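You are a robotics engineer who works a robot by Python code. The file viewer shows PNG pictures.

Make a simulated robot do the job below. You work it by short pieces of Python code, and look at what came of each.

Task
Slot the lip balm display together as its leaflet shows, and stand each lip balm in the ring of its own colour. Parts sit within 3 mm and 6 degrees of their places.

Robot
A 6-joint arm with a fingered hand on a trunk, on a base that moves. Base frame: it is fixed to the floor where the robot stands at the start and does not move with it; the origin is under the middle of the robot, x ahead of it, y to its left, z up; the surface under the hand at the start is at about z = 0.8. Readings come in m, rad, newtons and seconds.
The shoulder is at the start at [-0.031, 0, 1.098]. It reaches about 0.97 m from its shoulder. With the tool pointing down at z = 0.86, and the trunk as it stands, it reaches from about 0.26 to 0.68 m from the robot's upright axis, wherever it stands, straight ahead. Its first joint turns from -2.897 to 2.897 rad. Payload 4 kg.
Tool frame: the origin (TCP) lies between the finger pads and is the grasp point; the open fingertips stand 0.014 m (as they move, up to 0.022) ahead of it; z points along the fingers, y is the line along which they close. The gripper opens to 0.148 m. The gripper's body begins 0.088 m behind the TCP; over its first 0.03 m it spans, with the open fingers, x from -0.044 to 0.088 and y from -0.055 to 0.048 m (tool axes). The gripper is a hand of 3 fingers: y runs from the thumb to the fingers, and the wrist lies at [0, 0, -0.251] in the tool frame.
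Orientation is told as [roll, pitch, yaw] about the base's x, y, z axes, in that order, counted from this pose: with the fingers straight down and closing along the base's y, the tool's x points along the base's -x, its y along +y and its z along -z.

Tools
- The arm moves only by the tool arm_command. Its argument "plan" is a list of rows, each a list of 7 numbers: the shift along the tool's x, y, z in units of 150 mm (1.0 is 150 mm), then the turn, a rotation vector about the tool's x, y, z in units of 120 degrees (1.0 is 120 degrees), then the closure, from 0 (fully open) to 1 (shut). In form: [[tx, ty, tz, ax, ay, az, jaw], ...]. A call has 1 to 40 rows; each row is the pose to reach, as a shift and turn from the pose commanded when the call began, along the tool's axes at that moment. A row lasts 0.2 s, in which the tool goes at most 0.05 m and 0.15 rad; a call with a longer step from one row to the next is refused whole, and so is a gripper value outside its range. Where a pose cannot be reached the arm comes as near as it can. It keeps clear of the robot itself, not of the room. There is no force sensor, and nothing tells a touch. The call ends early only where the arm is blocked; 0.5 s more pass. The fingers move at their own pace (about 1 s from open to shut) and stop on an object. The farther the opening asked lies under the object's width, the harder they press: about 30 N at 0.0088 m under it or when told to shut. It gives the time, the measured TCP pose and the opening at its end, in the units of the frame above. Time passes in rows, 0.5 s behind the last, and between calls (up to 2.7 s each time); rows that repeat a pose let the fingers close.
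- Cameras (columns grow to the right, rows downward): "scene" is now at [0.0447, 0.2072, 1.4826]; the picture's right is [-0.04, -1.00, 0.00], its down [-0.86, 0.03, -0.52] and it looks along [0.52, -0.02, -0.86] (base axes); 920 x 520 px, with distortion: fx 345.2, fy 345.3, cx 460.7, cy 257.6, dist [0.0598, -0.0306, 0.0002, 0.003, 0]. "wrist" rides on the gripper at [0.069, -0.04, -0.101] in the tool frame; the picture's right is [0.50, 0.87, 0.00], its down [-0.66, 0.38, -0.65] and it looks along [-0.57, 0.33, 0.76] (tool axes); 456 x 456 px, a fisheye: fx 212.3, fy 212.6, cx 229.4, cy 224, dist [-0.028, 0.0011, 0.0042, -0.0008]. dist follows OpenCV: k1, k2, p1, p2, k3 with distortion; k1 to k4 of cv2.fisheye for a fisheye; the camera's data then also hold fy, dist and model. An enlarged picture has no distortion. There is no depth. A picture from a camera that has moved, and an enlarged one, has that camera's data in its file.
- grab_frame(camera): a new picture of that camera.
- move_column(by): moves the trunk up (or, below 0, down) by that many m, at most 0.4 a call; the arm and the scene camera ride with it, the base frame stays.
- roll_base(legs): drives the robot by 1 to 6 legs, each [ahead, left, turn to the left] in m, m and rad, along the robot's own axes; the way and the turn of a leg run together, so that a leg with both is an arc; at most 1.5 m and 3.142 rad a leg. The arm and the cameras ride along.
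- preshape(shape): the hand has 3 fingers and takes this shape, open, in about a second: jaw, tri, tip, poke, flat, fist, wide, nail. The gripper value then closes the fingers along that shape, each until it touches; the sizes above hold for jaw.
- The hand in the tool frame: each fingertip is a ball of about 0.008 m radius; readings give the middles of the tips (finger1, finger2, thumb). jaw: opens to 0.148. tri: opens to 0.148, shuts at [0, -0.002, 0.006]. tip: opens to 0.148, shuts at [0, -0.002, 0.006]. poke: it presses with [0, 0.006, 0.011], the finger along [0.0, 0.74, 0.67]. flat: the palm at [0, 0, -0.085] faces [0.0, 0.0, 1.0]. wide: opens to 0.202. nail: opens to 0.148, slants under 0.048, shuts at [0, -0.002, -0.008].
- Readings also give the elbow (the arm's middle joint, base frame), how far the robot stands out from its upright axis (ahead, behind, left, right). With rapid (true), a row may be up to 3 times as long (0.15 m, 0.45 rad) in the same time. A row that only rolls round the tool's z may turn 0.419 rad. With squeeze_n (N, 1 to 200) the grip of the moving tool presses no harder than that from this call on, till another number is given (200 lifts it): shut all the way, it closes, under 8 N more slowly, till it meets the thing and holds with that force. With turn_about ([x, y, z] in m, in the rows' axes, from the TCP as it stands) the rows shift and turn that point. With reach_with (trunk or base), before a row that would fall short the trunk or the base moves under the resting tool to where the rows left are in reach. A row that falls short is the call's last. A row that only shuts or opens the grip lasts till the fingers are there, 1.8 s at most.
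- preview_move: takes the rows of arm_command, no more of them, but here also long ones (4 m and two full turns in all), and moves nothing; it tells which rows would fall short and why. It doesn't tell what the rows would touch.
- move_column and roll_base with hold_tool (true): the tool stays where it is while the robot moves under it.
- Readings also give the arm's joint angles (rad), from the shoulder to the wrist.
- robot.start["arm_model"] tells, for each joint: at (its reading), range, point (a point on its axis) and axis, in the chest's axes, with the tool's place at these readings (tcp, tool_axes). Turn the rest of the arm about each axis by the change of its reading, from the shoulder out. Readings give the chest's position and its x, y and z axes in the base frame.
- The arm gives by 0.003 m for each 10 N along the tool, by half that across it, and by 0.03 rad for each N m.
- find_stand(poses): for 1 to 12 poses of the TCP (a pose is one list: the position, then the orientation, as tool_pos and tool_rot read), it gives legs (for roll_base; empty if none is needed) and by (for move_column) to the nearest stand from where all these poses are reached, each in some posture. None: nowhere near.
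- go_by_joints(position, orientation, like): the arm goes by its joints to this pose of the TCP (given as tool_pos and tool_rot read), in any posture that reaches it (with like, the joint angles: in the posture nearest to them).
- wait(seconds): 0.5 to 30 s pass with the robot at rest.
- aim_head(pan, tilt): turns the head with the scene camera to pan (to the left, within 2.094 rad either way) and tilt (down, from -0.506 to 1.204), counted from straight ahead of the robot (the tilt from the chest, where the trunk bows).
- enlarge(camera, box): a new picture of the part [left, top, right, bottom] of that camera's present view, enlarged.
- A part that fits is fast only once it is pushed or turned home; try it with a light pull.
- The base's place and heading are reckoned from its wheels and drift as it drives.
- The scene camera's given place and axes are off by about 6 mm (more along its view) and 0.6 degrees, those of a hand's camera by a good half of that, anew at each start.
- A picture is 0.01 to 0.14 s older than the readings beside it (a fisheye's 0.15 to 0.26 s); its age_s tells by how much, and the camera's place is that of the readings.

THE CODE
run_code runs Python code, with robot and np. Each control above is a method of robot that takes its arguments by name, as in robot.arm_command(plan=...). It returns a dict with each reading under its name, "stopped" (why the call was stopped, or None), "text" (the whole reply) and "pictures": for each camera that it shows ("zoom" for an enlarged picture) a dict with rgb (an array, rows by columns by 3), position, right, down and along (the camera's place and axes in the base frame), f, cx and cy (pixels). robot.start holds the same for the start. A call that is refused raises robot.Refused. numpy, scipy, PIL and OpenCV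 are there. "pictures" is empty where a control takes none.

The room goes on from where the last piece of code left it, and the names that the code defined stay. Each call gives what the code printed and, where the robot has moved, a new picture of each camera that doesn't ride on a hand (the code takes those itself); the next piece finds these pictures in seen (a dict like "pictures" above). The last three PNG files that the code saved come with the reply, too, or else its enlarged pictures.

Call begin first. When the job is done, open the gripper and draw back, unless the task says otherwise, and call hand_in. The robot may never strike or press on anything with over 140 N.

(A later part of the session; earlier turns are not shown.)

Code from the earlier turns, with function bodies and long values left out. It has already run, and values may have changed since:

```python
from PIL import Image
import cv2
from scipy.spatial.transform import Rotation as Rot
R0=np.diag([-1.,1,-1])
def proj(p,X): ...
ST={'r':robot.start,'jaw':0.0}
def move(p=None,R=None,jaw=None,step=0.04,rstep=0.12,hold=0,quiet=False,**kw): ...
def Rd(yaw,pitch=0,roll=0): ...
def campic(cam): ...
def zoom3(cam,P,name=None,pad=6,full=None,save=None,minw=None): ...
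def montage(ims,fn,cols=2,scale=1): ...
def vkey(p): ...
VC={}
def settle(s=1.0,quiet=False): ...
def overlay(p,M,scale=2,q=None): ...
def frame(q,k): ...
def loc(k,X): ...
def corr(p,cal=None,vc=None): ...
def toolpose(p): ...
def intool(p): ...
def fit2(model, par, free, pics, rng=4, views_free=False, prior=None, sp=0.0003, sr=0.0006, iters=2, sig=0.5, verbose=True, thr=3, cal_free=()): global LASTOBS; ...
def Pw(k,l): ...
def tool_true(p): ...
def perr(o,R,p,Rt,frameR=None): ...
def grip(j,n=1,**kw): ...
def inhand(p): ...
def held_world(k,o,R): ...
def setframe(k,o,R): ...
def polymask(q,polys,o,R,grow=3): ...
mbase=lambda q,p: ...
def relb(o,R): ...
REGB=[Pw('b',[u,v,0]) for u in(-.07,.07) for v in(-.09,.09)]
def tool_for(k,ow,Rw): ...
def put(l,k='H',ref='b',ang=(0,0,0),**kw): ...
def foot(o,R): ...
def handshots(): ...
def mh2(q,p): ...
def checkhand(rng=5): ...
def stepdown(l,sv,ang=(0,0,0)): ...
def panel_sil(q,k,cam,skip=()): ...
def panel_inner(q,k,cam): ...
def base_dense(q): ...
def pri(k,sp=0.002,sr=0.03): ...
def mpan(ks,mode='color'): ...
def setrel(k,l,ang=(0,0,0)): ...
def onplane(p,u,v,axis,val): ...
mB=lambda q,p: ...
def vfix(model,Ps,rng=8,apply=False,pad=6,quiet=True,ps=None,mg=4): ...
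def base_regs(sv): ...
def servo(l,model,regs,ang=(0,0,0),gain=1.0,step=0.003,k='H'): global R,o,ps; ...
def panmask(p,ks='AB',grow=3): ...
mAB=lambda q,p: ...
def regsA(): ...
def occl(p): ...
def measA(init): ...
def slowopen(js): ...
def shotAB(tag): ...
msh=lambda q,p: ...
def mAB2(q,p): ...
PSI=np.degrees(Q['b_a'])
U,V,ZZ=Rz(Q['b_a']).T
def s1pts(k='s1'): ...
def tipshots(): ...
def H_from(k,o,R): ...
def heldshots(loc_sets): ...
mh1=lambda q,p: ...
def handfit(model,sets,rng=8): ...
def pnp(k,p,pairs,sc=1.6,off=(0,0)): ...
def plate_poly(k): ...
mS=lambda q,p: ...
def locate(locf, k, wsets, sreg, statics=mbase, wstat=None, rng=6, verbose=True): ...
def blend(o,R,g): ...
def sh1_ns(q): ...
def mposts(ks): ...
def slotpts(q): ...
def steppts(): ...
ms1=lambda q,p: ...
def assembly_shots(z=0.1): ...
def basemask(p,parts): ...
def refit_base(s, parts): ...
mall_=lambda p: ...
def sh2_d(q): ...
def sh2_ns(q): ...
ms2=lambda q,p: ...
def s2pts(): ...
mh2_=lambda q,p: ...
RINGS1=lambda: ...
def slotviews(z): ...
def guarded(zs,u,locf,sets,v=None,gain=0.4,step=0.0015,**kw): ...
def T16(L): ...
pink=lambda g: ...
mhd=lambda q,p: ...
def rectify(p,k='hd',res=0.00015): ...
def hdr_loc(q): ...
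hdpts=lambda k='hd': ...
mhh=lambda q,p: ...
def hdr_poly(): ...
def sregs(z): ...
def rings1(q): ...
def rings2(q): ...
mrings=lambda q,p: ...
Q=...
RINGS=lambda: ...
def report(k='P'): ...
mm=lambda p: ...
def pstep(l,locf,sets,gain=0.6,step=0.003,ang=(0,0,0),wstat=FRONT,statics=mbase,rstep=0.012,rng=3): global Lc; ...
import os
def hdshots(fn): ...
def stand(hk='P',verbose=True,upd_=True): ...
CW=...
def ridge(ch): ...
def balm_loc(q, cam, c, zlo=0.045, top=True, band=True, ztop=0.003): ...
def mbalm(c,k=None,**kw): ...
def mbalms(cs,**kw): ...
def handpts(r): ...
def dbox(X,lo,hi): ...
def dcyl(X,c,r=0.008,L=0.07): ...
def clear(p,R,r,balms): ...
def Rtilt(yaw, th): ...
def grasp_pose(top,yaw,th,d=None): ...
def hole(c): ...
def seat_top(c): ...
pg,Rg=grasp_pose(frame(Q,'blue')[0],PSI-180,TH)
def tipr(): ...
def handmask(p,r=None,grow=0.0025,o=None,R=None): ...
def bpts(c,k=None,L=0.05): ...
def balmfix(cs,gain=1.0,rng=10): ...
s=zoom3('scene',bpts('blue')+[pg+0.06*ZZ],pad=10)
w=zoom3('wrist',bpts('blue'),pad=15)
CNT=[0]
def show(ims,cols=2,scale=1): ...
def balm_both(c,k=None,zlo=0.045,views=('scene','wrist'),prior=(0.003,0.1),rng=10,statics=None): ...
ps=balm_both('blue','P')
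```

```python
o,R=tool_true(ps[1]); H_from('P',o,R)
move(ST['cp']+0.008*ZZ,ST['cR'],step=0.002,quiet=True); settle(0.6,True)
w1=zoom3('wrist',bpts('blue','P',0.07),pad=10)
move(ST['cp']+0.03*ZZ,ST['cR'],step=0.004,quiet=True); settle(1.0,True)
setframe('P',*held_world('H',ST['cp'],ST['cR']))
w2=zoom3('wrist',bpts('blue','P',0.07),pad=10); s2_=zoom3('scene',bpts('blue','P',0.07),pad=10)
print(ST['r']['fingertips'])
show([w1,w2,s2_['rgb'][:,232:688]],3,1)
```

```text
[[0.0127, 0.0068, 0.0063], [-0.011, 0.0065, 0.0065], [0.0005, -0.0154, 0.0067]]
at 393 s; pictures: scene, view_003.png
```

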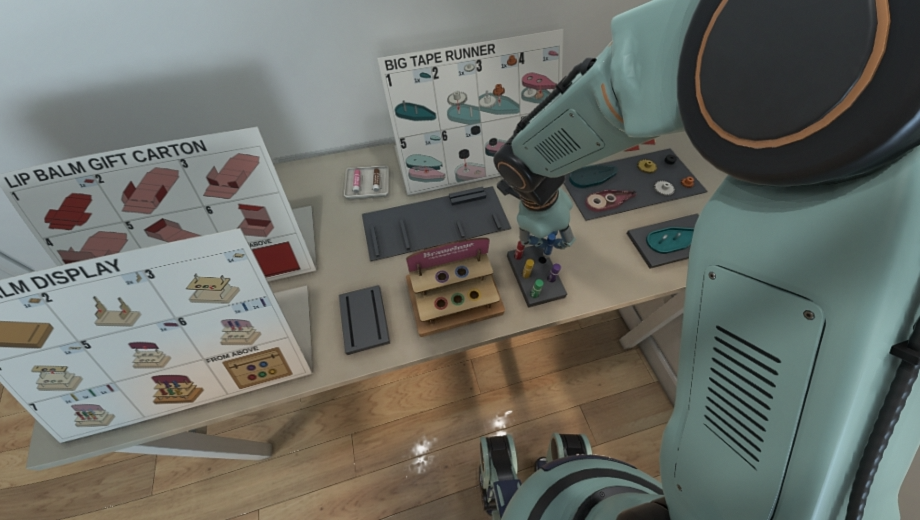

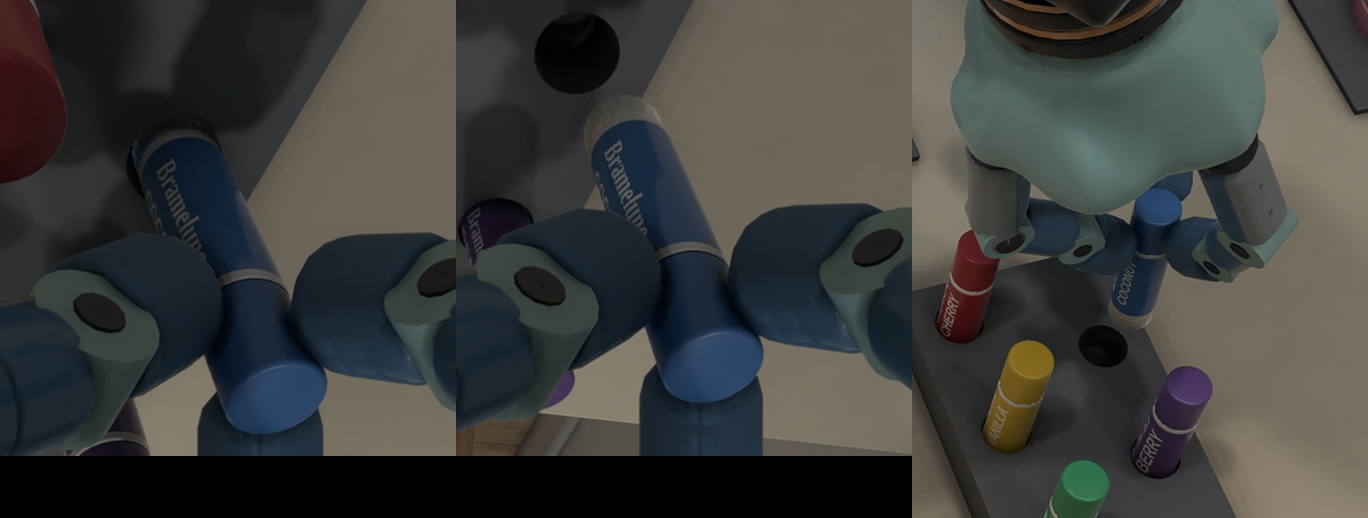

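```python
Q['bm_zd']=0.059; Q['bm_rd']=0.0078
_bl0=balm_loc
def balm_loc(q,cam,c,zlo=0.045,dial=False,bottom=False,**kw):
    out=_bl0(q,cam,c,zlo=zlo,**kw); a0=np.arctan2(cam[1],cam[0]); w=CW[c]
    a=a0+np.linspace(-1.15,1.15,15); e=np.stack([np.cos(a),np.sin(a),0*a],1); T=np.stack([-np.sin(a),np.cos(a),0*a],1); N=np.tile([0,0,1.],(15,1))
    if dial: out['dial']=((q['bm_rb']*e+[0,0,-q['bm_zd']],T,N),lambda g:g@w,1.0)
    if bottom: out['bot']=((q['bm_rd']*e+[0,0,-q['bm_L']],T,N),lambda g:g.mean(-1),0.7)
    return out
def handmask(p,r=None,grow=0.0025,o=None,R=None,nearer=None):
    r=tipr() if r is None else r
    H,nm=handpts(r); H=H[[n!='cam' or p['cam']=='scene' for n in nm]]
    o,R=(ST['cp'],ST['cR']) if o is None else (o,R)
    if p['cam']=='scene':
        q=corr(p); X=o+H[:,:3]@R.T; tcp=o
    else:
        q=intool(p); q['cx']=p['cx']-.5; q['cy']=p['cy']-.5; q.pop('_R',None); X=H[:,:3]; tcp=np.zeros(3)
    h,w=p['rgb'].shape[:2]; uu,vv=np.meshgrid(np.arange(0,w,2),np.arange(0,h,2))
    D=q['along']+((uu-q['cx'])/q['f'])[...,None]*q['right']+((vv-q['cy'])/q['f'])[...,None]*q['down']; D/=np.linalg.norm(D,axis=-1,keepdims=True)
    m=np.zeros(uu.shape,bool); dirc=tcp-q['position']; zt=R[:,2] if p['cam']=='scene' else np.array([0,0,1.]); dirc=dirc-zt*(dirc@zt); dirc/=np.linalg.norm(dirc)
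    for x,rr in zip(X,H[:,3]+grow):
        if nearer and (x-tcp)@dirc>0.008 and abs((x-tcp)@zt)<0.06: continue
        x=x-q['position']; d=np.linalg.norm(x)
        if d>rr: m|=(D@x/d)>np.sqrt(1-(rr/d)**2)
    return cv2.resize(m.astype(np.uint8),(w,h),interpolation=cv2.INTER_NEAREST)>0
ps=[zoom3('scene',bpts('blue','P',0.07),pad=6),zoom3('wrist',bpts('blue','P',0.07),pad=4)]
for p in ps: p['mask']=handmask(p,grow=0.001,nearer=True)
mod=mbalm('blue','P',zlo=0.056)
fr=['P_'+s for s in('x','y','z','rx','ry')]
Q.update(fit2(mod,Q,fr,ps,rng=12,iters=3,views_free='wrist',sp=0.0015,sr=0.002))
mod=mbalm('blue','P',zlo=0.056,dial=True,bottom=True)
Q.update(fit2(mod,Q,fr+['bm_zd','bm_L'],ps,rng=6,iters=3,views_free='wrist',sp=0.0015,sr=0.002))
print(relb(*frame(Q,'P')),VC[vkey(ps[1])])
show([overlay(ps[0],mod(Q,ps[0]),2)[100:1012,464:1376],overlay(ps[1],mod(Q,ps[1]),2)],2,1)
```

```text
n 60 med|r| 0.283 rms 0.658 per pic [(21, 0.32), (39, 0.25)]
P_x=434.29(0.78)  P_y=8.32(0.47)  P_z=909.16(1.21)  P_rx=-4.09d(0.23)  P_ry=1.40d(0.23)
n 115 med|r| 0.252 rms 0.552 per pic [(47, 0.17), (68, 0.29)]
P_x=434.21(0.75)  P_y=8.19(0.40)  P_z=909.25(1.16)  P_rx=-3.91d(0.15)  P_ry=1.29d(0.11)  bm_zd=57.52(0.16)  bm_L=67.34(0.21)
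(array([  23.86, -209.89,   90.73]), array([-3.91,  1.29, -0.09])) [ 0.0008 -0.0011 -0.0008 -0.0011 -0.0001  0.0002]
at 393 s; pictures: view_004.png
```

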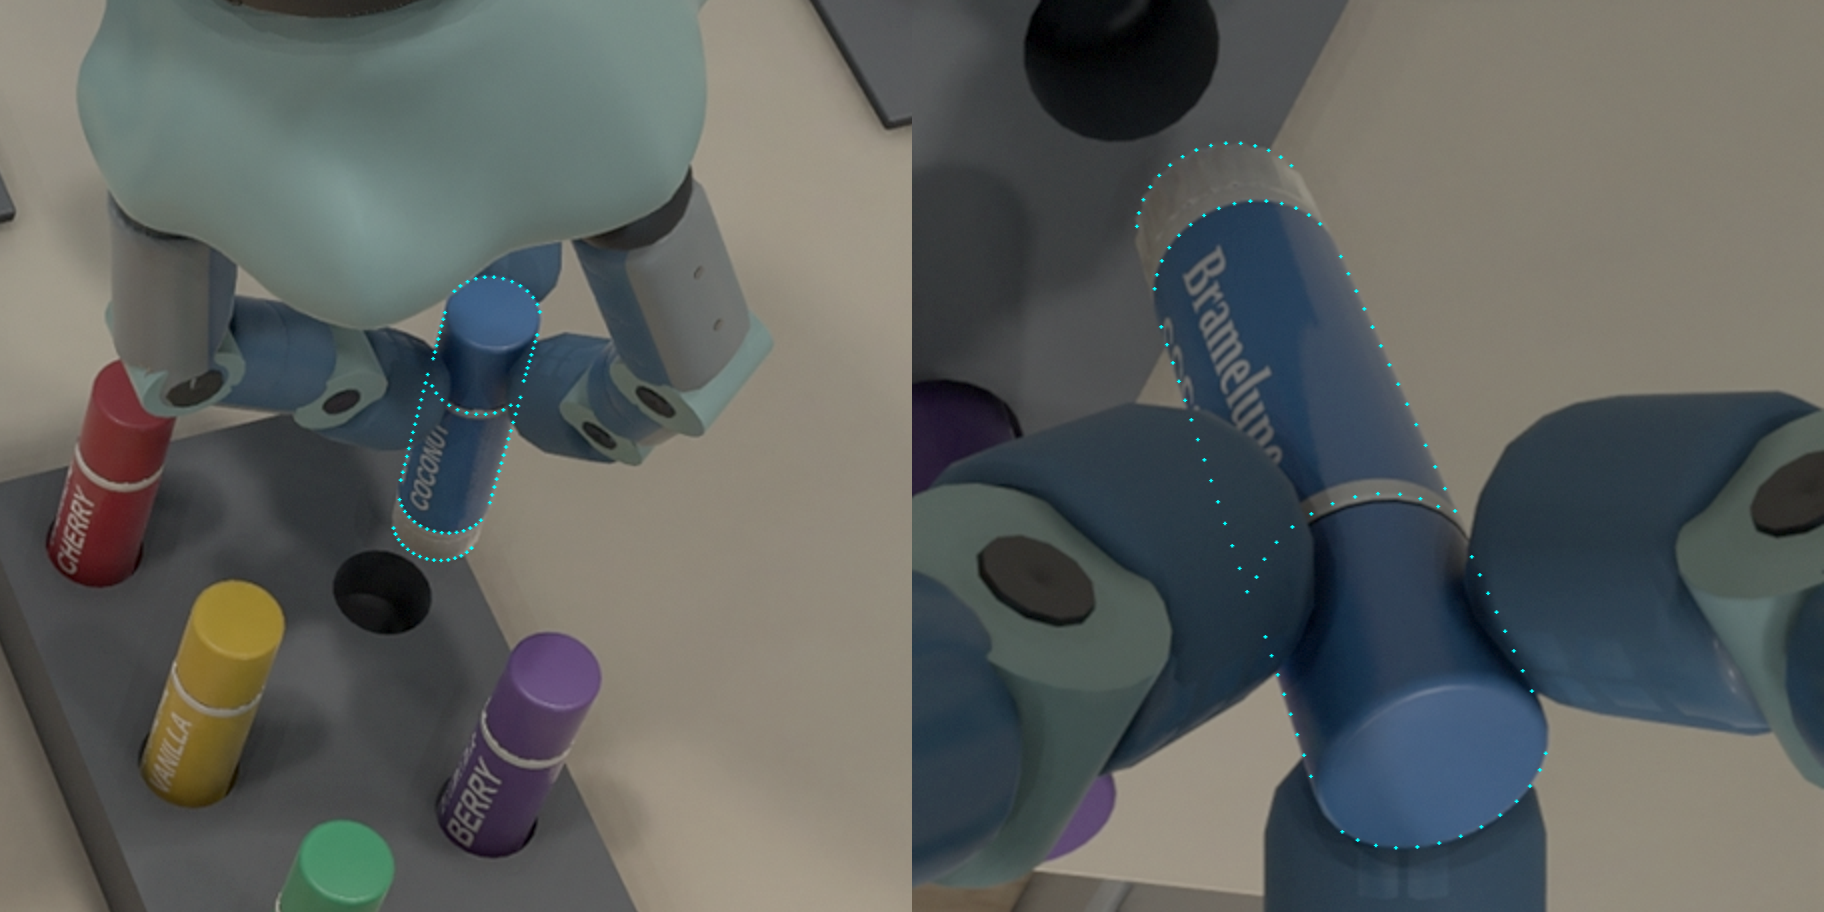

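```python
o,R=tool_true(ps[1]); H_from('P',o,R)
HF=['H_'+s for s in('x','y','z','rx','ry')]
def hstate():
    oh,Rh=frame(Q,'H'); ax=Rh[:,2]; b=oh-Q['bm_L']*ax
    return 'top %s bottom %s tilt(x,y) %s'%(np.round(oh*1000,2),np.round(b*1000,2),np.round(np.degrees(np.arcsin(ax[:2])),2))
def hfit(c,full=None,rng=8,bottom=False,zlo=0.056,dial=True):
    full=campic('wrist') if full is None else full
    o_,R_=toolpose(full); ow,Rw=held_world('H',o_,R_)
    P=[ow+Rw@np.array([a,b,z]) for a in(-.009,.009) for b in(-.009,.009) for z in(0,-.07)]
    p=zoom3('wrist',P,full=full,pad=4); p['mask']=handmask(p,grow=0.001,nearer=True); h=inhand(p)
    pr={d:v for d,v in pri('H',0.002,0.05).items() if d in HF}
    Q.update(fit2(mbalm(c,'H',zlo=zlo,dial=dial,bottom=bottom),Q,HF,[h],rng=rng,iters=3,prior=pr,verbose=False))
    a=np.concatenate(LASTOBS[1]); print('  inhand n',len(a),'med',round(np.median(np.abs(a)),2),hstate())
    return p,h
print(hstate())
p,h=hfit('blue')
settle(4,True); p,h=hfit('blue')
settle(4,True); p,h=hfit('blue')
```

```text
top [-0.87  2.73  2.6 ] bottom [  0.53 -17.1  -61.74] tilt(x,y) [-1.19 17.12]
  inhand n 54 med 0.29 top [-0.75  2.91  2.55] bottom [  0.47 -17.11 -61.73] tilt(x,y) [-1.04 17.3 ]
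  inhand n 55 med 0.26 top [-0.39  2.92  2.27] bottom [  0.13 -16.84 -62.1 ] tilt(x,y) [-0.44 17.06]
  inhand n 57 med 0.28 top [-0.12  2.43  2.19] bottom [  0.05 -15.84 -62.63] tilt(x,y) [-0.14 15.74]
at 401 s; pictures: scene, 1309_zoom.png, 1312_zoom.png, 1315_zoom.png
```

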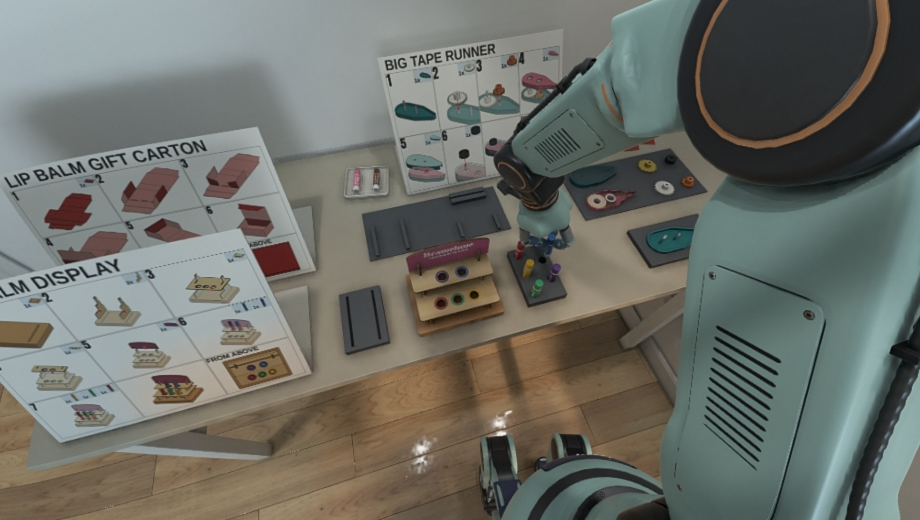

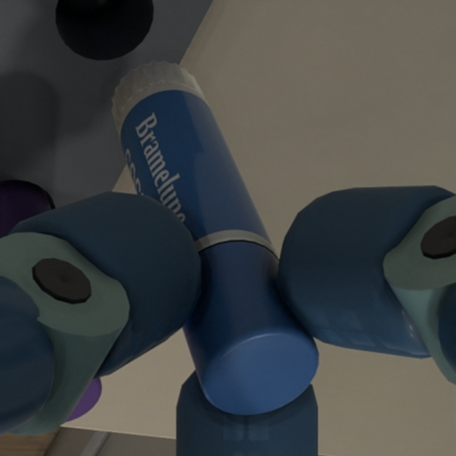

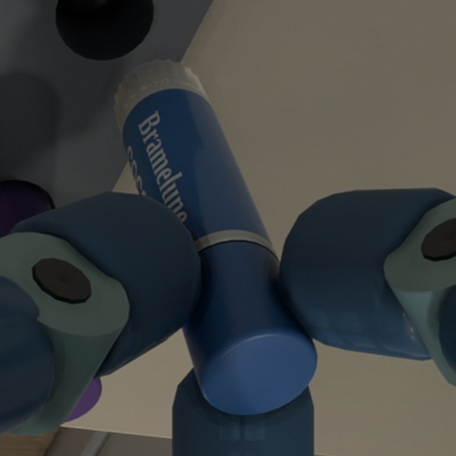

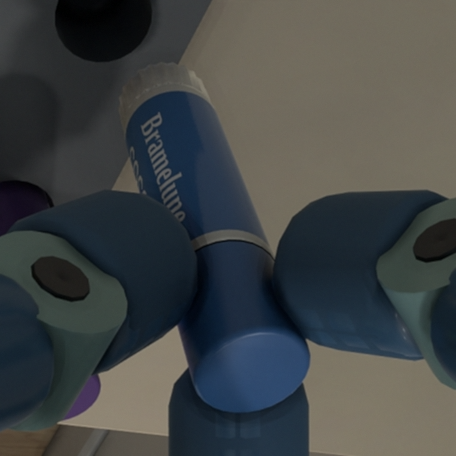

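```python
def tool_bottom(bw,R):
    # TCP that puts the held balm's bottom centre at bw with tool axes R
    oh,Rh=frame(Q,'H'); b=oh-Q['bm_L']*Rh[:,2]
    return bw-R@R0@b
def R_upright(yaw,lean=0):
    # tool axes so that the held balm stands vertical (lean>0: its top leans to the thumb side)
    ax=frame(Q,'H')[1][:,2]; th=np.degrees(np.arcsin(ax[1])); R=Rtilt(yaw,abs(th)+lean)
    a=R@R0@ax; want=Rot.from_rotvec(np.radians(lean)*np.cross(ZZ,-Rd(yaw)[:,1])).apply(ZZ)
    v=np.cross(a,want); return Rot.from_rotvec(v/np.linalg.norm(v)*np.arcsin(np.linalg.norm(v))).as_matrix()@R
for th in(10,12,14,16,18,20):
    row=[]
    for dz in(0.03,0.02,0.015,0.01,0.005,0):
        p_,R_=grasp_pose(seat_top('blue')+dz*ZZ,PSI-90,th,d=0.008); row.append(float(clear(p_,R_,0.0145,{}).get('hdr',(15,))[0]))
    print(th,row)
Rp=R_upright(PSI-90,0); print(np.round(Rp@R0@frame(Q,'H')[1][:,2],3))
move([ST['cp'][0],ST['cp'][1],Q['b_z']+0.2],ST['cR'],step=0.03,quiet=True)
p1=tool_bottom(hole('blue')-0.006*U+0.07*ZZ,Rp)
move(p1,Rp,step=0.03,rstep=0.13,quiet=True)
move(tool_bottom(hole('blue')-0.002*U+0.025*ZZ,Rp),Rp,step=0.015,quiet=True); settle(0.6)
full=campic('wrist'); p,h=hfit('blue',full,rng=20)
Image.fromarray(full['rgb']).resize((912,912)).save('w_b2.png')
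Image.fromarray(overlay(h,mbalm('blue','H',zlo=0.056,dial=True,bottom=True)(Q,h),2)).save('w_b3.png')
s=zoom3('scene',REGB,pad=3,save='s_b2.png')
```

```text
10 [1.8, -0.5, -1.6, -2.6, -3.6, -5.4]
12 [2.5, 0.6, -0.4, -1.3, -2.1, -3.6]
14 [3.2, 1.7, 0.9, 0.1, -0.6, -1.8]
16 [3.9, 2.6, 2.2, 1.5, 1.0, -0.0]
18 [4.6, 3.6, 3.3, 3.0, 2.5, 1.8]
20 [5.3, 4.6, 4.4, 4.3, 4.1, 3.6]
[ 0. -0.  1.]
settled [0.3727, 0.1908, 0.9694] [ 15.81   0.34 -76.43] gap 0.0129 err mm [0.17 2.26 0.01] deg [ 0.21 -0.02 -0.48]
  inhand n 56 med 0.35 top [0.23 1.83 2.17] bottom [ -0.96 -13.43 -63.41] tilt(x,y) [ 1.01 13.1 ]
at 407 s; pictures: scene, w_b2.png, w_b3.png, s_b2.png
```

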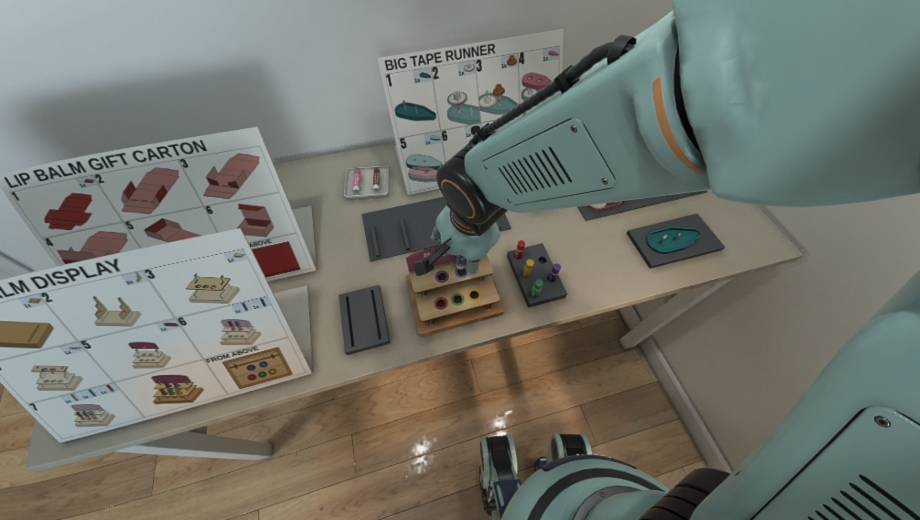

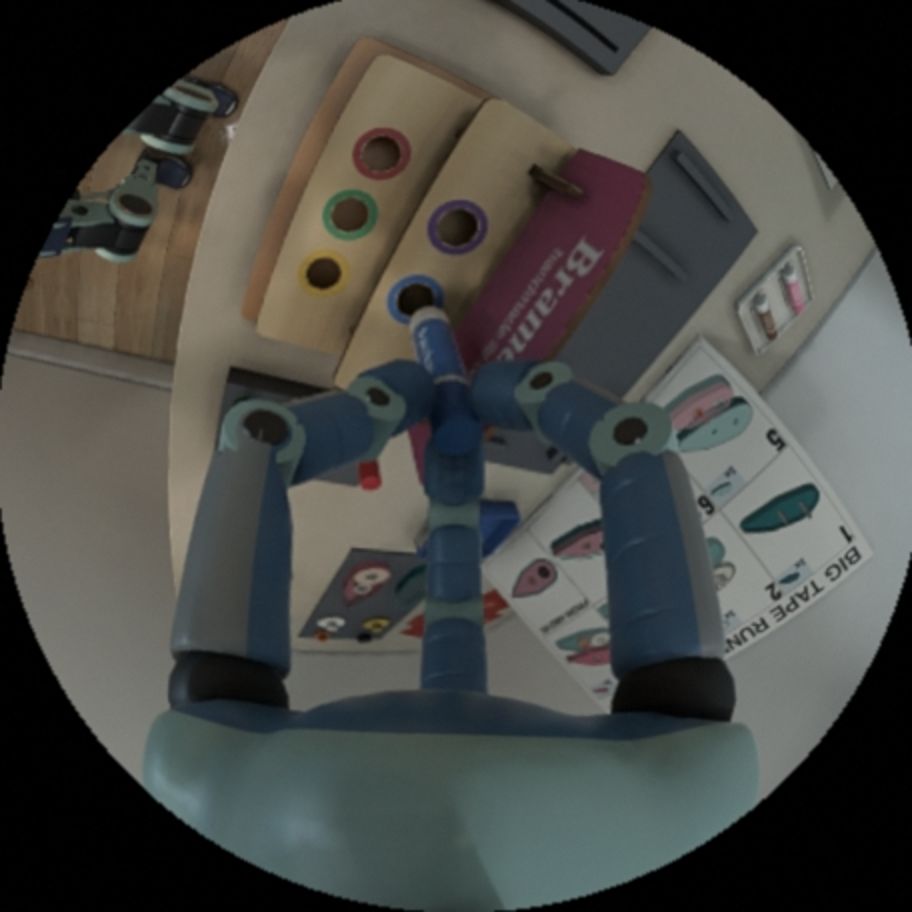

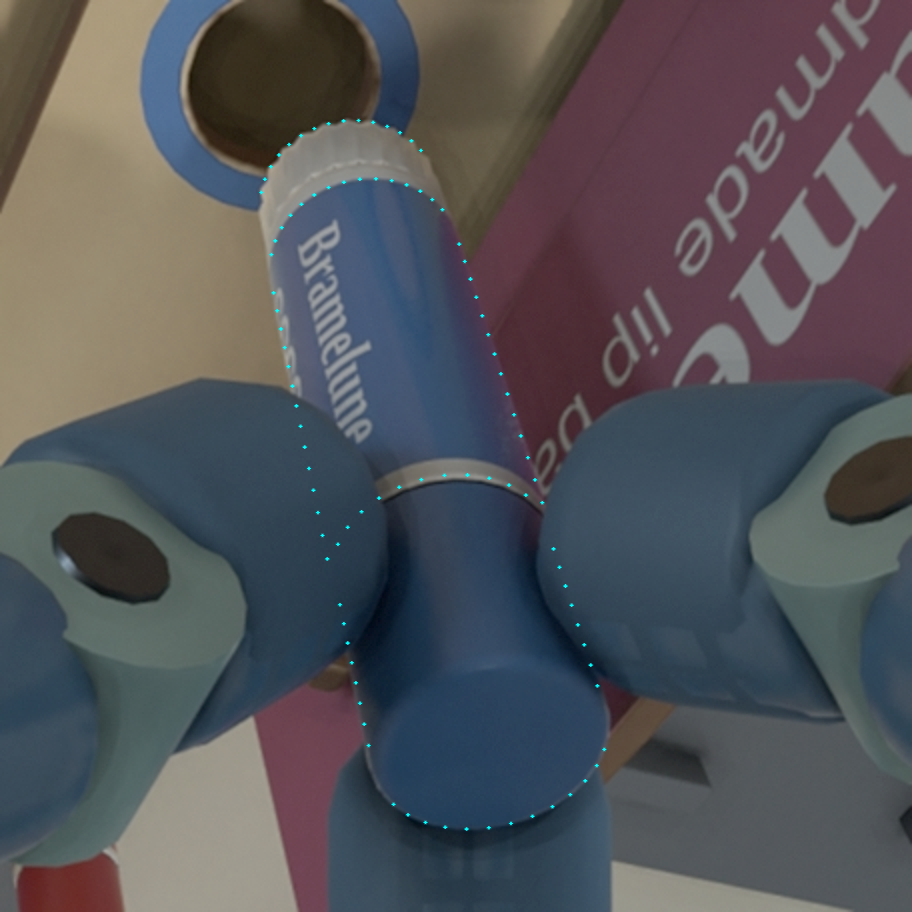

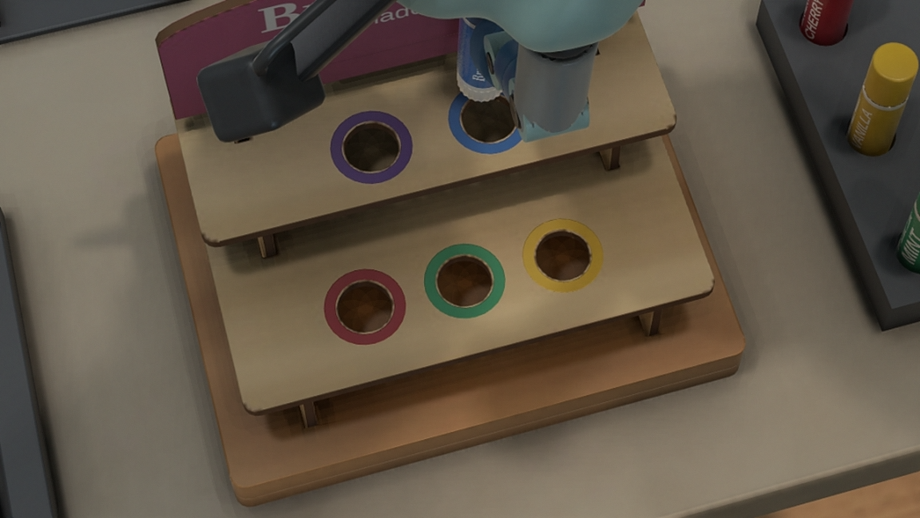

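```python
def cylmask(p,k,grow=0.002,L=None):
    q=corr(p); o,R=frame(Q,k); L=Q['bm_L'] if L is None else L
    a=np.linspace(0,2*np.pi,24); e=np.stack([np.cos(a),np.sin(a),0*a],1)*(0.008+grow)
    X=np.concatenate([e+[0,0,grow],e-[0,0,L+grow]])@R.T+o
    m=np.zeros(p['rgb'].shape[:2],np.uint8)
    cv2.fillConvexPoly(m,cv2.convexHull(np.round(np.clip(proj(q,X),-2e4,2e4)).astype(np.int32)),1); return m>0
PLACED=[]
PF=['P_'+s for s in('x','y','z','rx','ry')]
def foot(k='P'):
    o,R=frame(Q,k); return o-Q['bm_L']*R[:,2]
def blocate(c,scene=True,rng=8,view=False):
    full=campic('wrist'); o_,R_=toolpose(full)
    setframe('P',*held_world('H',ST['cp'],ST['cR']))
    hz=hole(c)[2]; vis=min(Q['bm_L']+1,frame(Q,'P')[0][2]-hz)   # length that shows above the shelf
    kw=dict(zlo=min(0.056,vis-0.004),dial=bool(vis>Q['bm_zd']+0.002),bottom=bool(vis>Q['bm_L']+0.001))
    wb,h=hfit(c,full,rng=rng,**kw)
    wr=zoom3('wrist',[Pw('s1',[-.07,v,0]) for v in(-.05,.06)]+[Pw('s2',[-0.005,v,0]) for v in(-.035,.06)],full=full,pad=3)
    c0=corr(wr,vc=np.zeros(6))['position']; dR=ST['cR']@R_.T
    VC[vkey(wr)]=0.6*np.concatenate([ST['cp']-c0-dR@(o_-c0),Rot.from_matrix(dR).as_rotvec()])
    setframe('P',*held_world('H',*tool_true(wr)))
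    def smask(p):
        m=handmask(p,grow=0.003)|cylmask(p,'P')
        for k in PLACED: m|=cylmask(p,k,L=0.04)
        return m
    wr['mask']=smask(wr); wr['what']='b'
    fit2(mrings,Q,[],[wr],rng=6,iters=3,views_free=True,sp=0.002,sr=0.003,verbose=False); n0=len(LASTOBS[1][0]); m0=np.median(np.abs(LASTOBS[1][0]))
    o,R=tool_true(wr); setframe('P',*held_world('H',o,R)); f_w=loc('b',foot())-loc('b',hole(c))
    mb=mbalm(c,'P',**kw); wb['what']='h'; ps=[wr,wb]; s=None
    if scene:
        s=zoom3('scene',[hole(c)+d for d in(0.03*V,-0.03*V,-0.06*U,0.07*ZZ)],pad=3)
        sb=dict(s,what='b',mask=smask(s)); fit2(mrings,Q,[],[sb],rng=4,iters=2,views_free=True,sp=0.0005,sr=0.0005,verbose=False)
        ps.append(dict(s,what='h',mask=handmask(s,grow=0.001,nearer=True,o=o,R=R)))
        mod=lambda q,p: mb(q,p) if p['what']=='h' else mrings(q,p)
        Q.update(fit2(mod,Q,PF,ps,rng=4,iters=3,views_free='wrist',sp=0.002,sr=0.003,verbose=False,prior={d:v for d,v in pri('P',0.002,0.04).items() if d in PF}))
        o,R=tool_true(wr); H_from('P',o,R)
    f=loc('b',foot())-loc('b',hole(c)); ax=frame(Q,'b')[1].T@frame(Q,'P')[1][:,2]; e=perr(o,R,ST['cp'],ST['cR'])
    print('  rings',n0,round(m0,2),'n',[len(x) for x in LASTOBS[1]],'foot-hole',np.round(f*1000,2),'(wrist only',np.round(f_w*1000,2),') lean u,v',np.round(np.degrees(np.arcsin(ax[:2])),1),'tool-cmd',np.round(e[0],2),np.round(e[1],2))
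    if view:
        ims=[overlay(wb,{**mb(Q,wb),**mrings(Q,wb)},2)]
        if s is not None: ims.append(overlay(s,{**mb(Q,s),**mrings(Q,s)},2)[62:974,464:1376])
        show(ims,2,1)
    return dict(o=o,R=R,f=f,ax=ax,wb=wb,s=s,wr=wr)
Lb=blocate('blue',view=True); print(hstate())
```

```text
inhand n 70 med 0.42 top [0.27 1.87 2.09] bottom [ -0.87 -13.42 -63.48] tilt(x,y) [ 0.97 13.12]
  rings 179 0.14 n [179, 70, 23] foot-hole [ 0.76  2.32 24.68] (wrist only [ 0.75  2.22 24.52] ) lean u,v [-2.6 -1.3] tool-cmd [ 0.29  1.09 -0.26] [ 0.26  0.06 -0.36]
top [0.18 1.81 2.22] bottom [ -0.92 -13.42 -63.37] tilt(x,y) [ 0.93 13.07]
at 407 s; pictures: view_005.png
```

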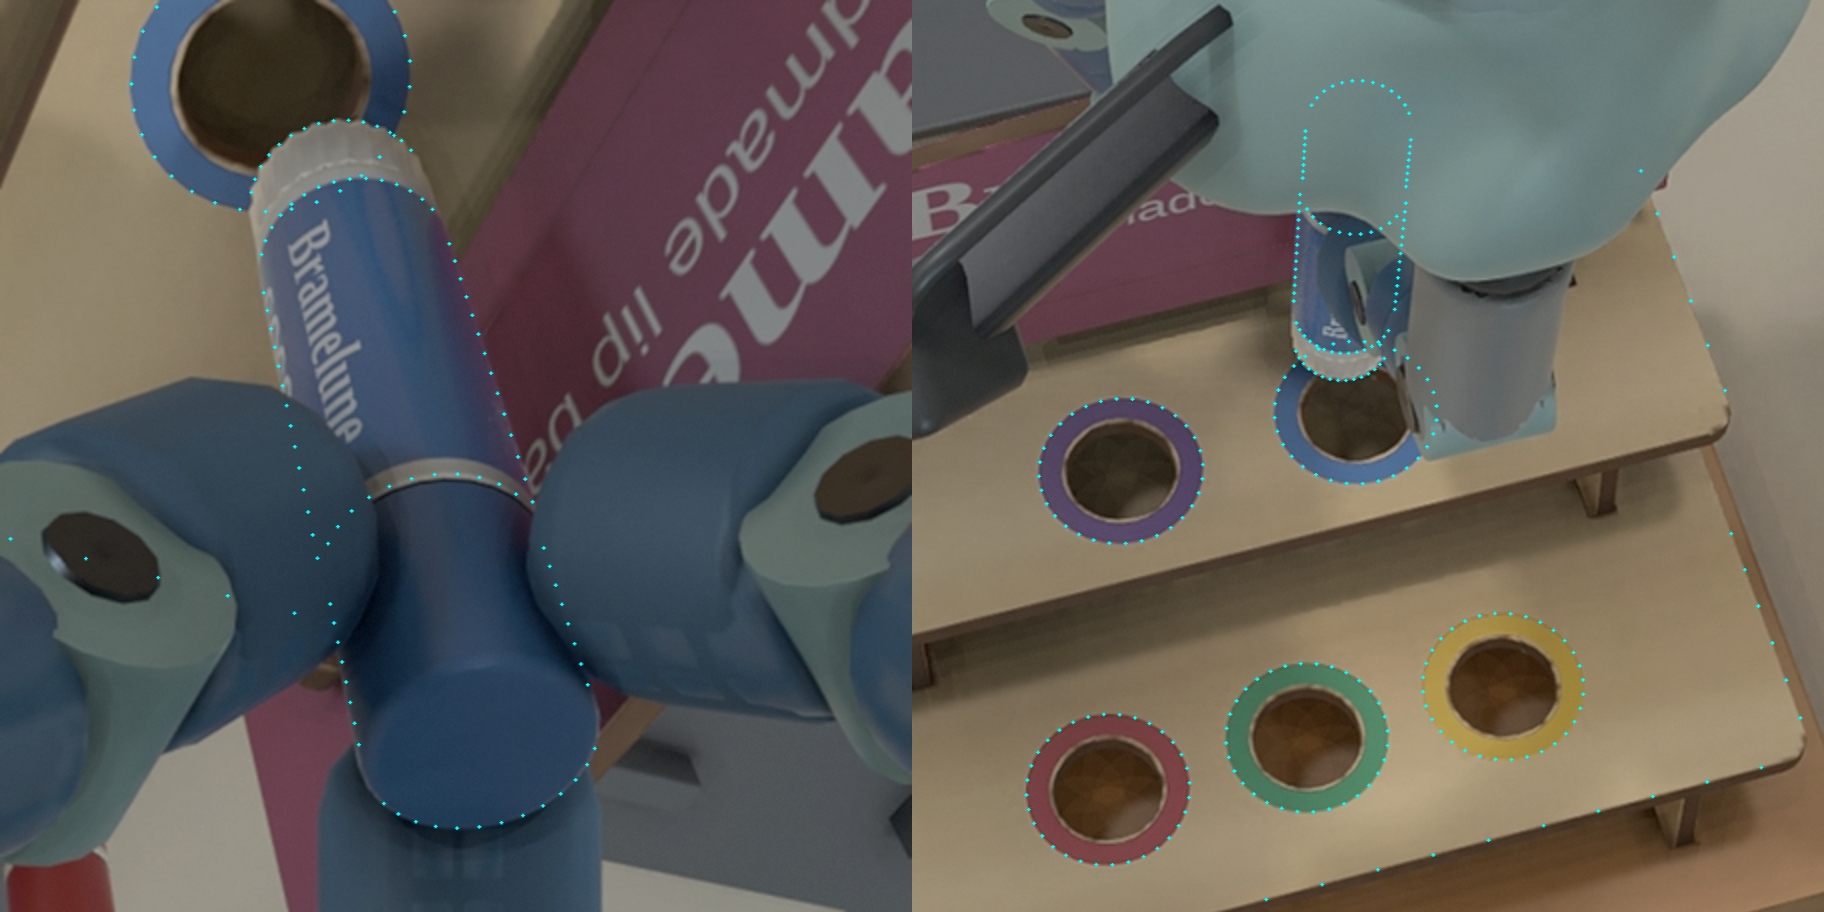

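```python
def bstep(c,dz,lean=0,yaw=None,du=0,gain=0.6,step=0.004,view=False,R=None,scene=True):
    global Lb
    R=R_upright(PSI-90 if yaw is None else yaw,lean) if R is None else R
    move(tool_bottom(hole(c)+dz*ZZ+du*U,R),R,step=step,rstep=0.03,quiet=True); settle(0.55,True)
    Lb=blocate(c,view=view,scene=scene); blend(Lb['o'],Lb['R'],gain); return Lb['f']
blend(Lb['o'],Lb['R'],0.8)
f=bstep('blue',0.003,lean=2,du=-0.0005,step=0.008)
for i in range(3):
    if np.hypot(f[0]+0.0002,f[1])<0.0006: break
    f=bstep('blue',0.002,lean=2,du=-0.0003)
if np.hypot(f[0]+0.0002,f[1])<0.0007:
    f=bstep('blue',-0.004,R=ST['cR'],du=-0.0003,step=0.002,view=True,gain=0.3)
print(hstate())
```

```text
inhand n 70 med 0.28 top [0.13 2.23 2.17] bottom [ -0.75 -13.93 -63.19] tilt(x,y) [ 0.75 13.89]
  rings 175 0.14 n [175, 70, 18] foot-hole [-0.85 -0.46  3.18] (wrist only [-0.85 -0.53  3.07] ) lean u,v [-1.3  0.4] tool-cmd [ 0.1  -0.11  0.06] [-0.2  -0.1   0.07]
  inhand n 69 med 0.31 top [0.17 2.25 2.1 ] bottom [ -0.74 -13.91 -63.27] tilt(x,y) [ 0.77 13.88]
  rings 175 0.15 n [175, 69, 17] foot-hole [-0.24 -0.91  2.31] (wrist only [-0.24 -0.97  2.19] ) lean u,v [-1.9  0. ] tool-cmd [ 0.07 -0.86  0.38] [-0.03  0.05  0.06]
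  inhand n 69 med 0.33 top [0.15 2.24 2.11] bottom [ -0.72 -13.91 -63.26] tilt(x,y) [ 0.75 13.88]
  rings 176 0.14 n [177, 69, 17] foot-hole [-0.23 -0.46  1.7 ] (wrist only [-0.2  -0.53  1.58] ) lean u,v [-2.   0.1] tool-cmd [ 0.06 -0.44 -0.33] [-0.02 -0.03  0.07]
  inhand n 49 med 0.21 top [0.14 2.27 2.07] bottom [ -0.49 -13.82 -63.32] tilt(x,y) [ 0.54 13.83]
  rings 170 0.15 n [170, 49, 5] foot-hole [ 0.24  0.69 -4.43] (wrist only [ 0.23  0.69 -4.43] ) lean u,v [-2.1  0.1] tool-cmd [ 0.39  0.78 -0.31] [ 0.16 -0.02  0.04]
top [0.14 2.27 2.07] bottom [ -0.49 -13.82 -63.32] tilt(x,y) [ 0.54 13.83]
at 412 s; pictures: scene, view_006.png
```

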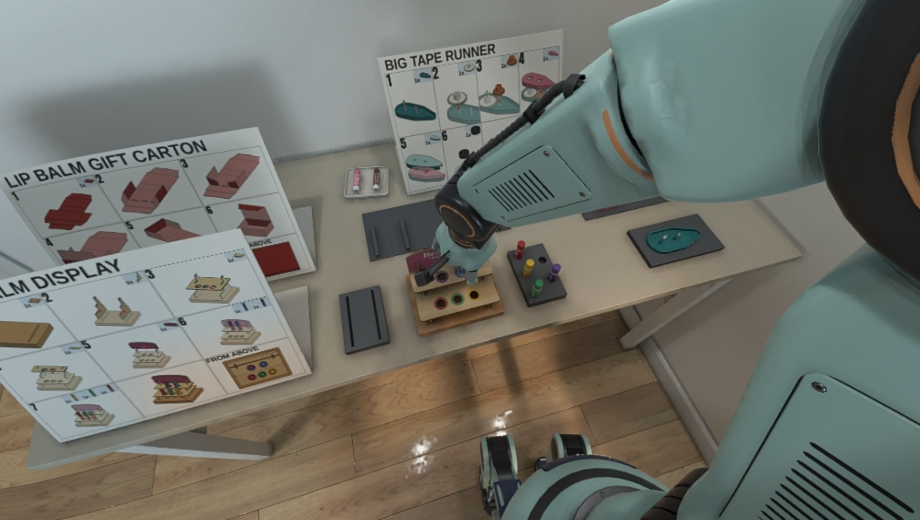

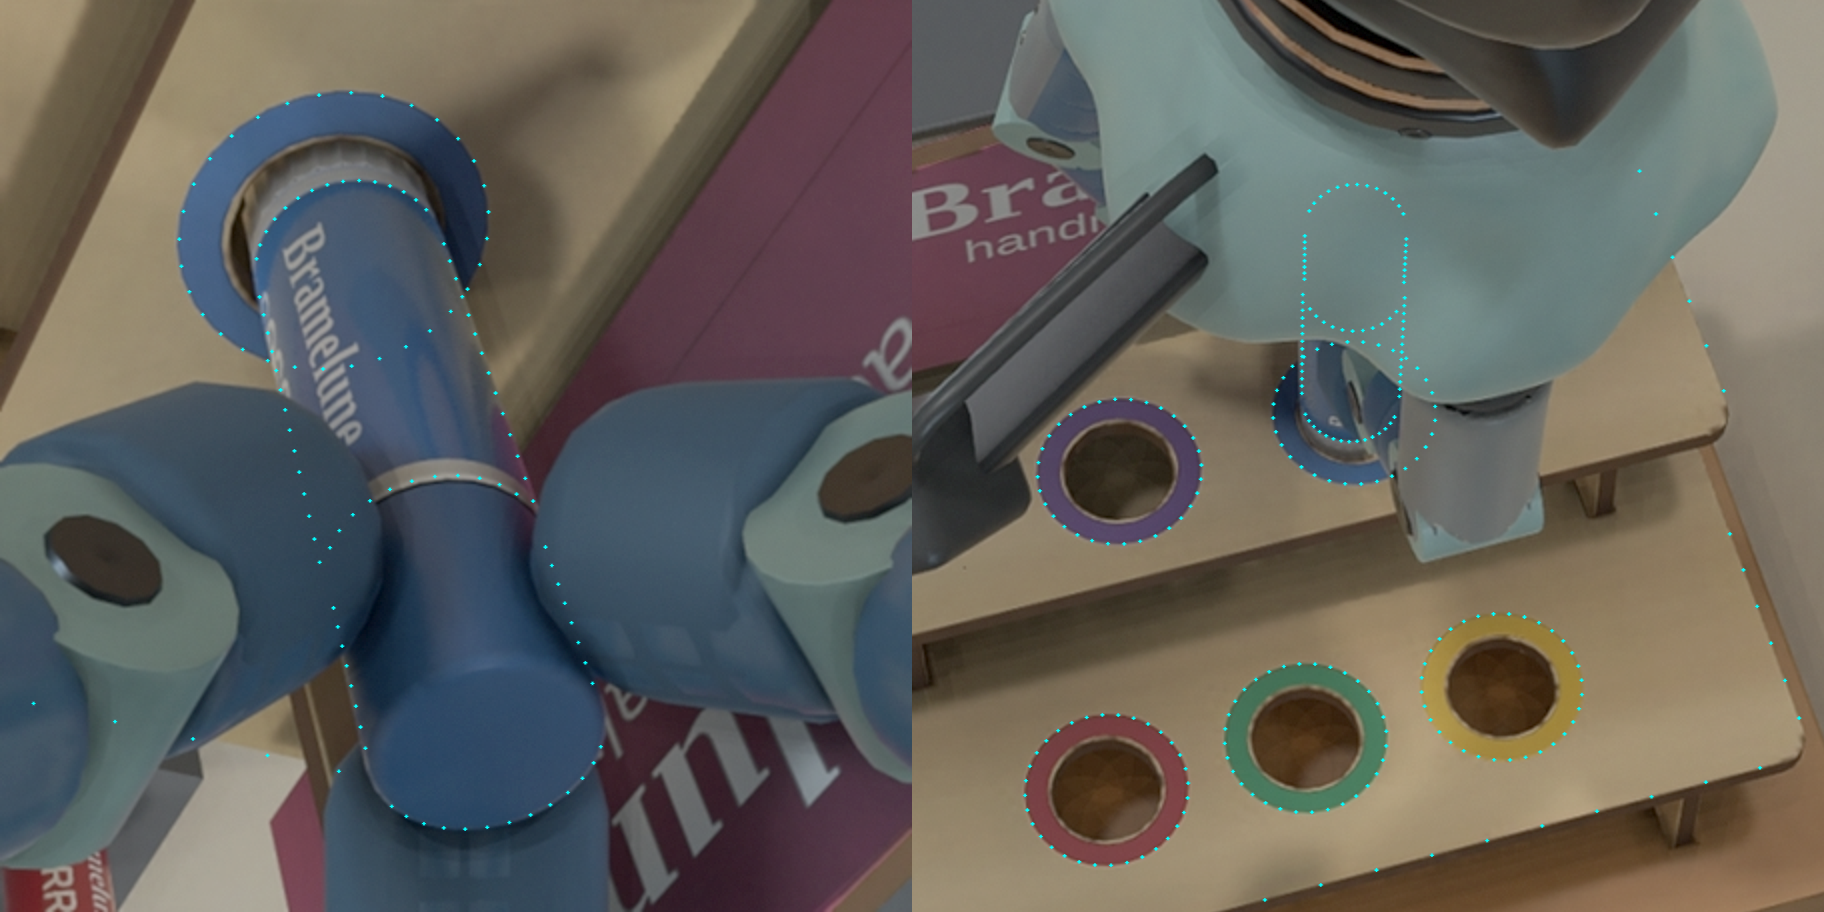

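```python
def tool_grip(gw,R,d=0.010):
    oh,Rh=frame(Q,'H'); return gw-R@R0@(oh-d*Rh[:,2])
def gstep(c,dz,th,du=-0.0015,yaw=None,gain=0.3,step=0.002,view=False,scene=False):
    global Lb
    yaw=PSI-90 if yaw is None else yaw
    inh=np.degrees(np.arcsin(frame(Q,'H')[1][1,2])); R=R_upright(yaw,th-inh)
    p=tool_grip(hole(c)+(dz+Q['bm_L']-0.010)*ZZ+du*U,R)
    print('dz',dz,'clear',clear(p,R,tipr(),{k:loc('b',frame(Q,k)[0]) for k in PLACED}))
    move(p,R,step=step,rstep=0.01,quiet=True); settle(0.55,True)
    Lb=blocate(c,view=view,scene=scene); blend(Lb['o'],Lb['R'],gain); return Lb['f']
f=gstep('blue',-0.014,16.5,du=-0.002)
f=gstep('blue',-0.024,17.5,du=-0.002,view=True)
w=zoom3('wrist',[Pw('b',[u,v,z]) for u in(0,.04) for v in(-.06,.05) for z in(.06,.15)],pad=3,save='w_b4.png')
s=zoom3('scene',REGB+[Pw('b',[0.05,v,0.13]) for v in(-.08,.08)],pad=3,save='s_b4.png')
```

```text
dz -0.014 clear {'hdr': (np.float64(4.7), 'f1mid')}
  inhand n 34 med 0.32 top [0.12 2.78 0.81] bottom [  0.69 -14.84 -64.18] tilt(x,y) [-0.48 15.18]
  rings 161 0.28 n [161] foot-hole [ -1.    -0.43 -15.6 ] (wrist only [ -1.    -0.43 -15.6 ] ) lean u,v [-1.1  1.2] tool-cmd [-0.7   0.98 -0.55] [-0.2   0.21  0.12]
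dz -0.024 clear {'hdr': (np.float64(5.2), 'f1mid')}
  inhand n 25 med 0.21 top [0.61 2.23 1.1 ] bottom [ -0.57 -12.9  -64.51] tilt(x,y) [ 1.01 12.98]
  rings 158 0.26 n [158] foot-hole [  3.06   0.81 -23.05] (wrist only [  3.06   0.81 -23.05] ) lean u,v [-5.1 -1.6] tool-cmd [ 0.12 -0.53  0.54] [ 0.08 -0.58 -0.1 ]
at 416 s; pictures: scene, view_007.png, w_b4.png, s_b4.png
```

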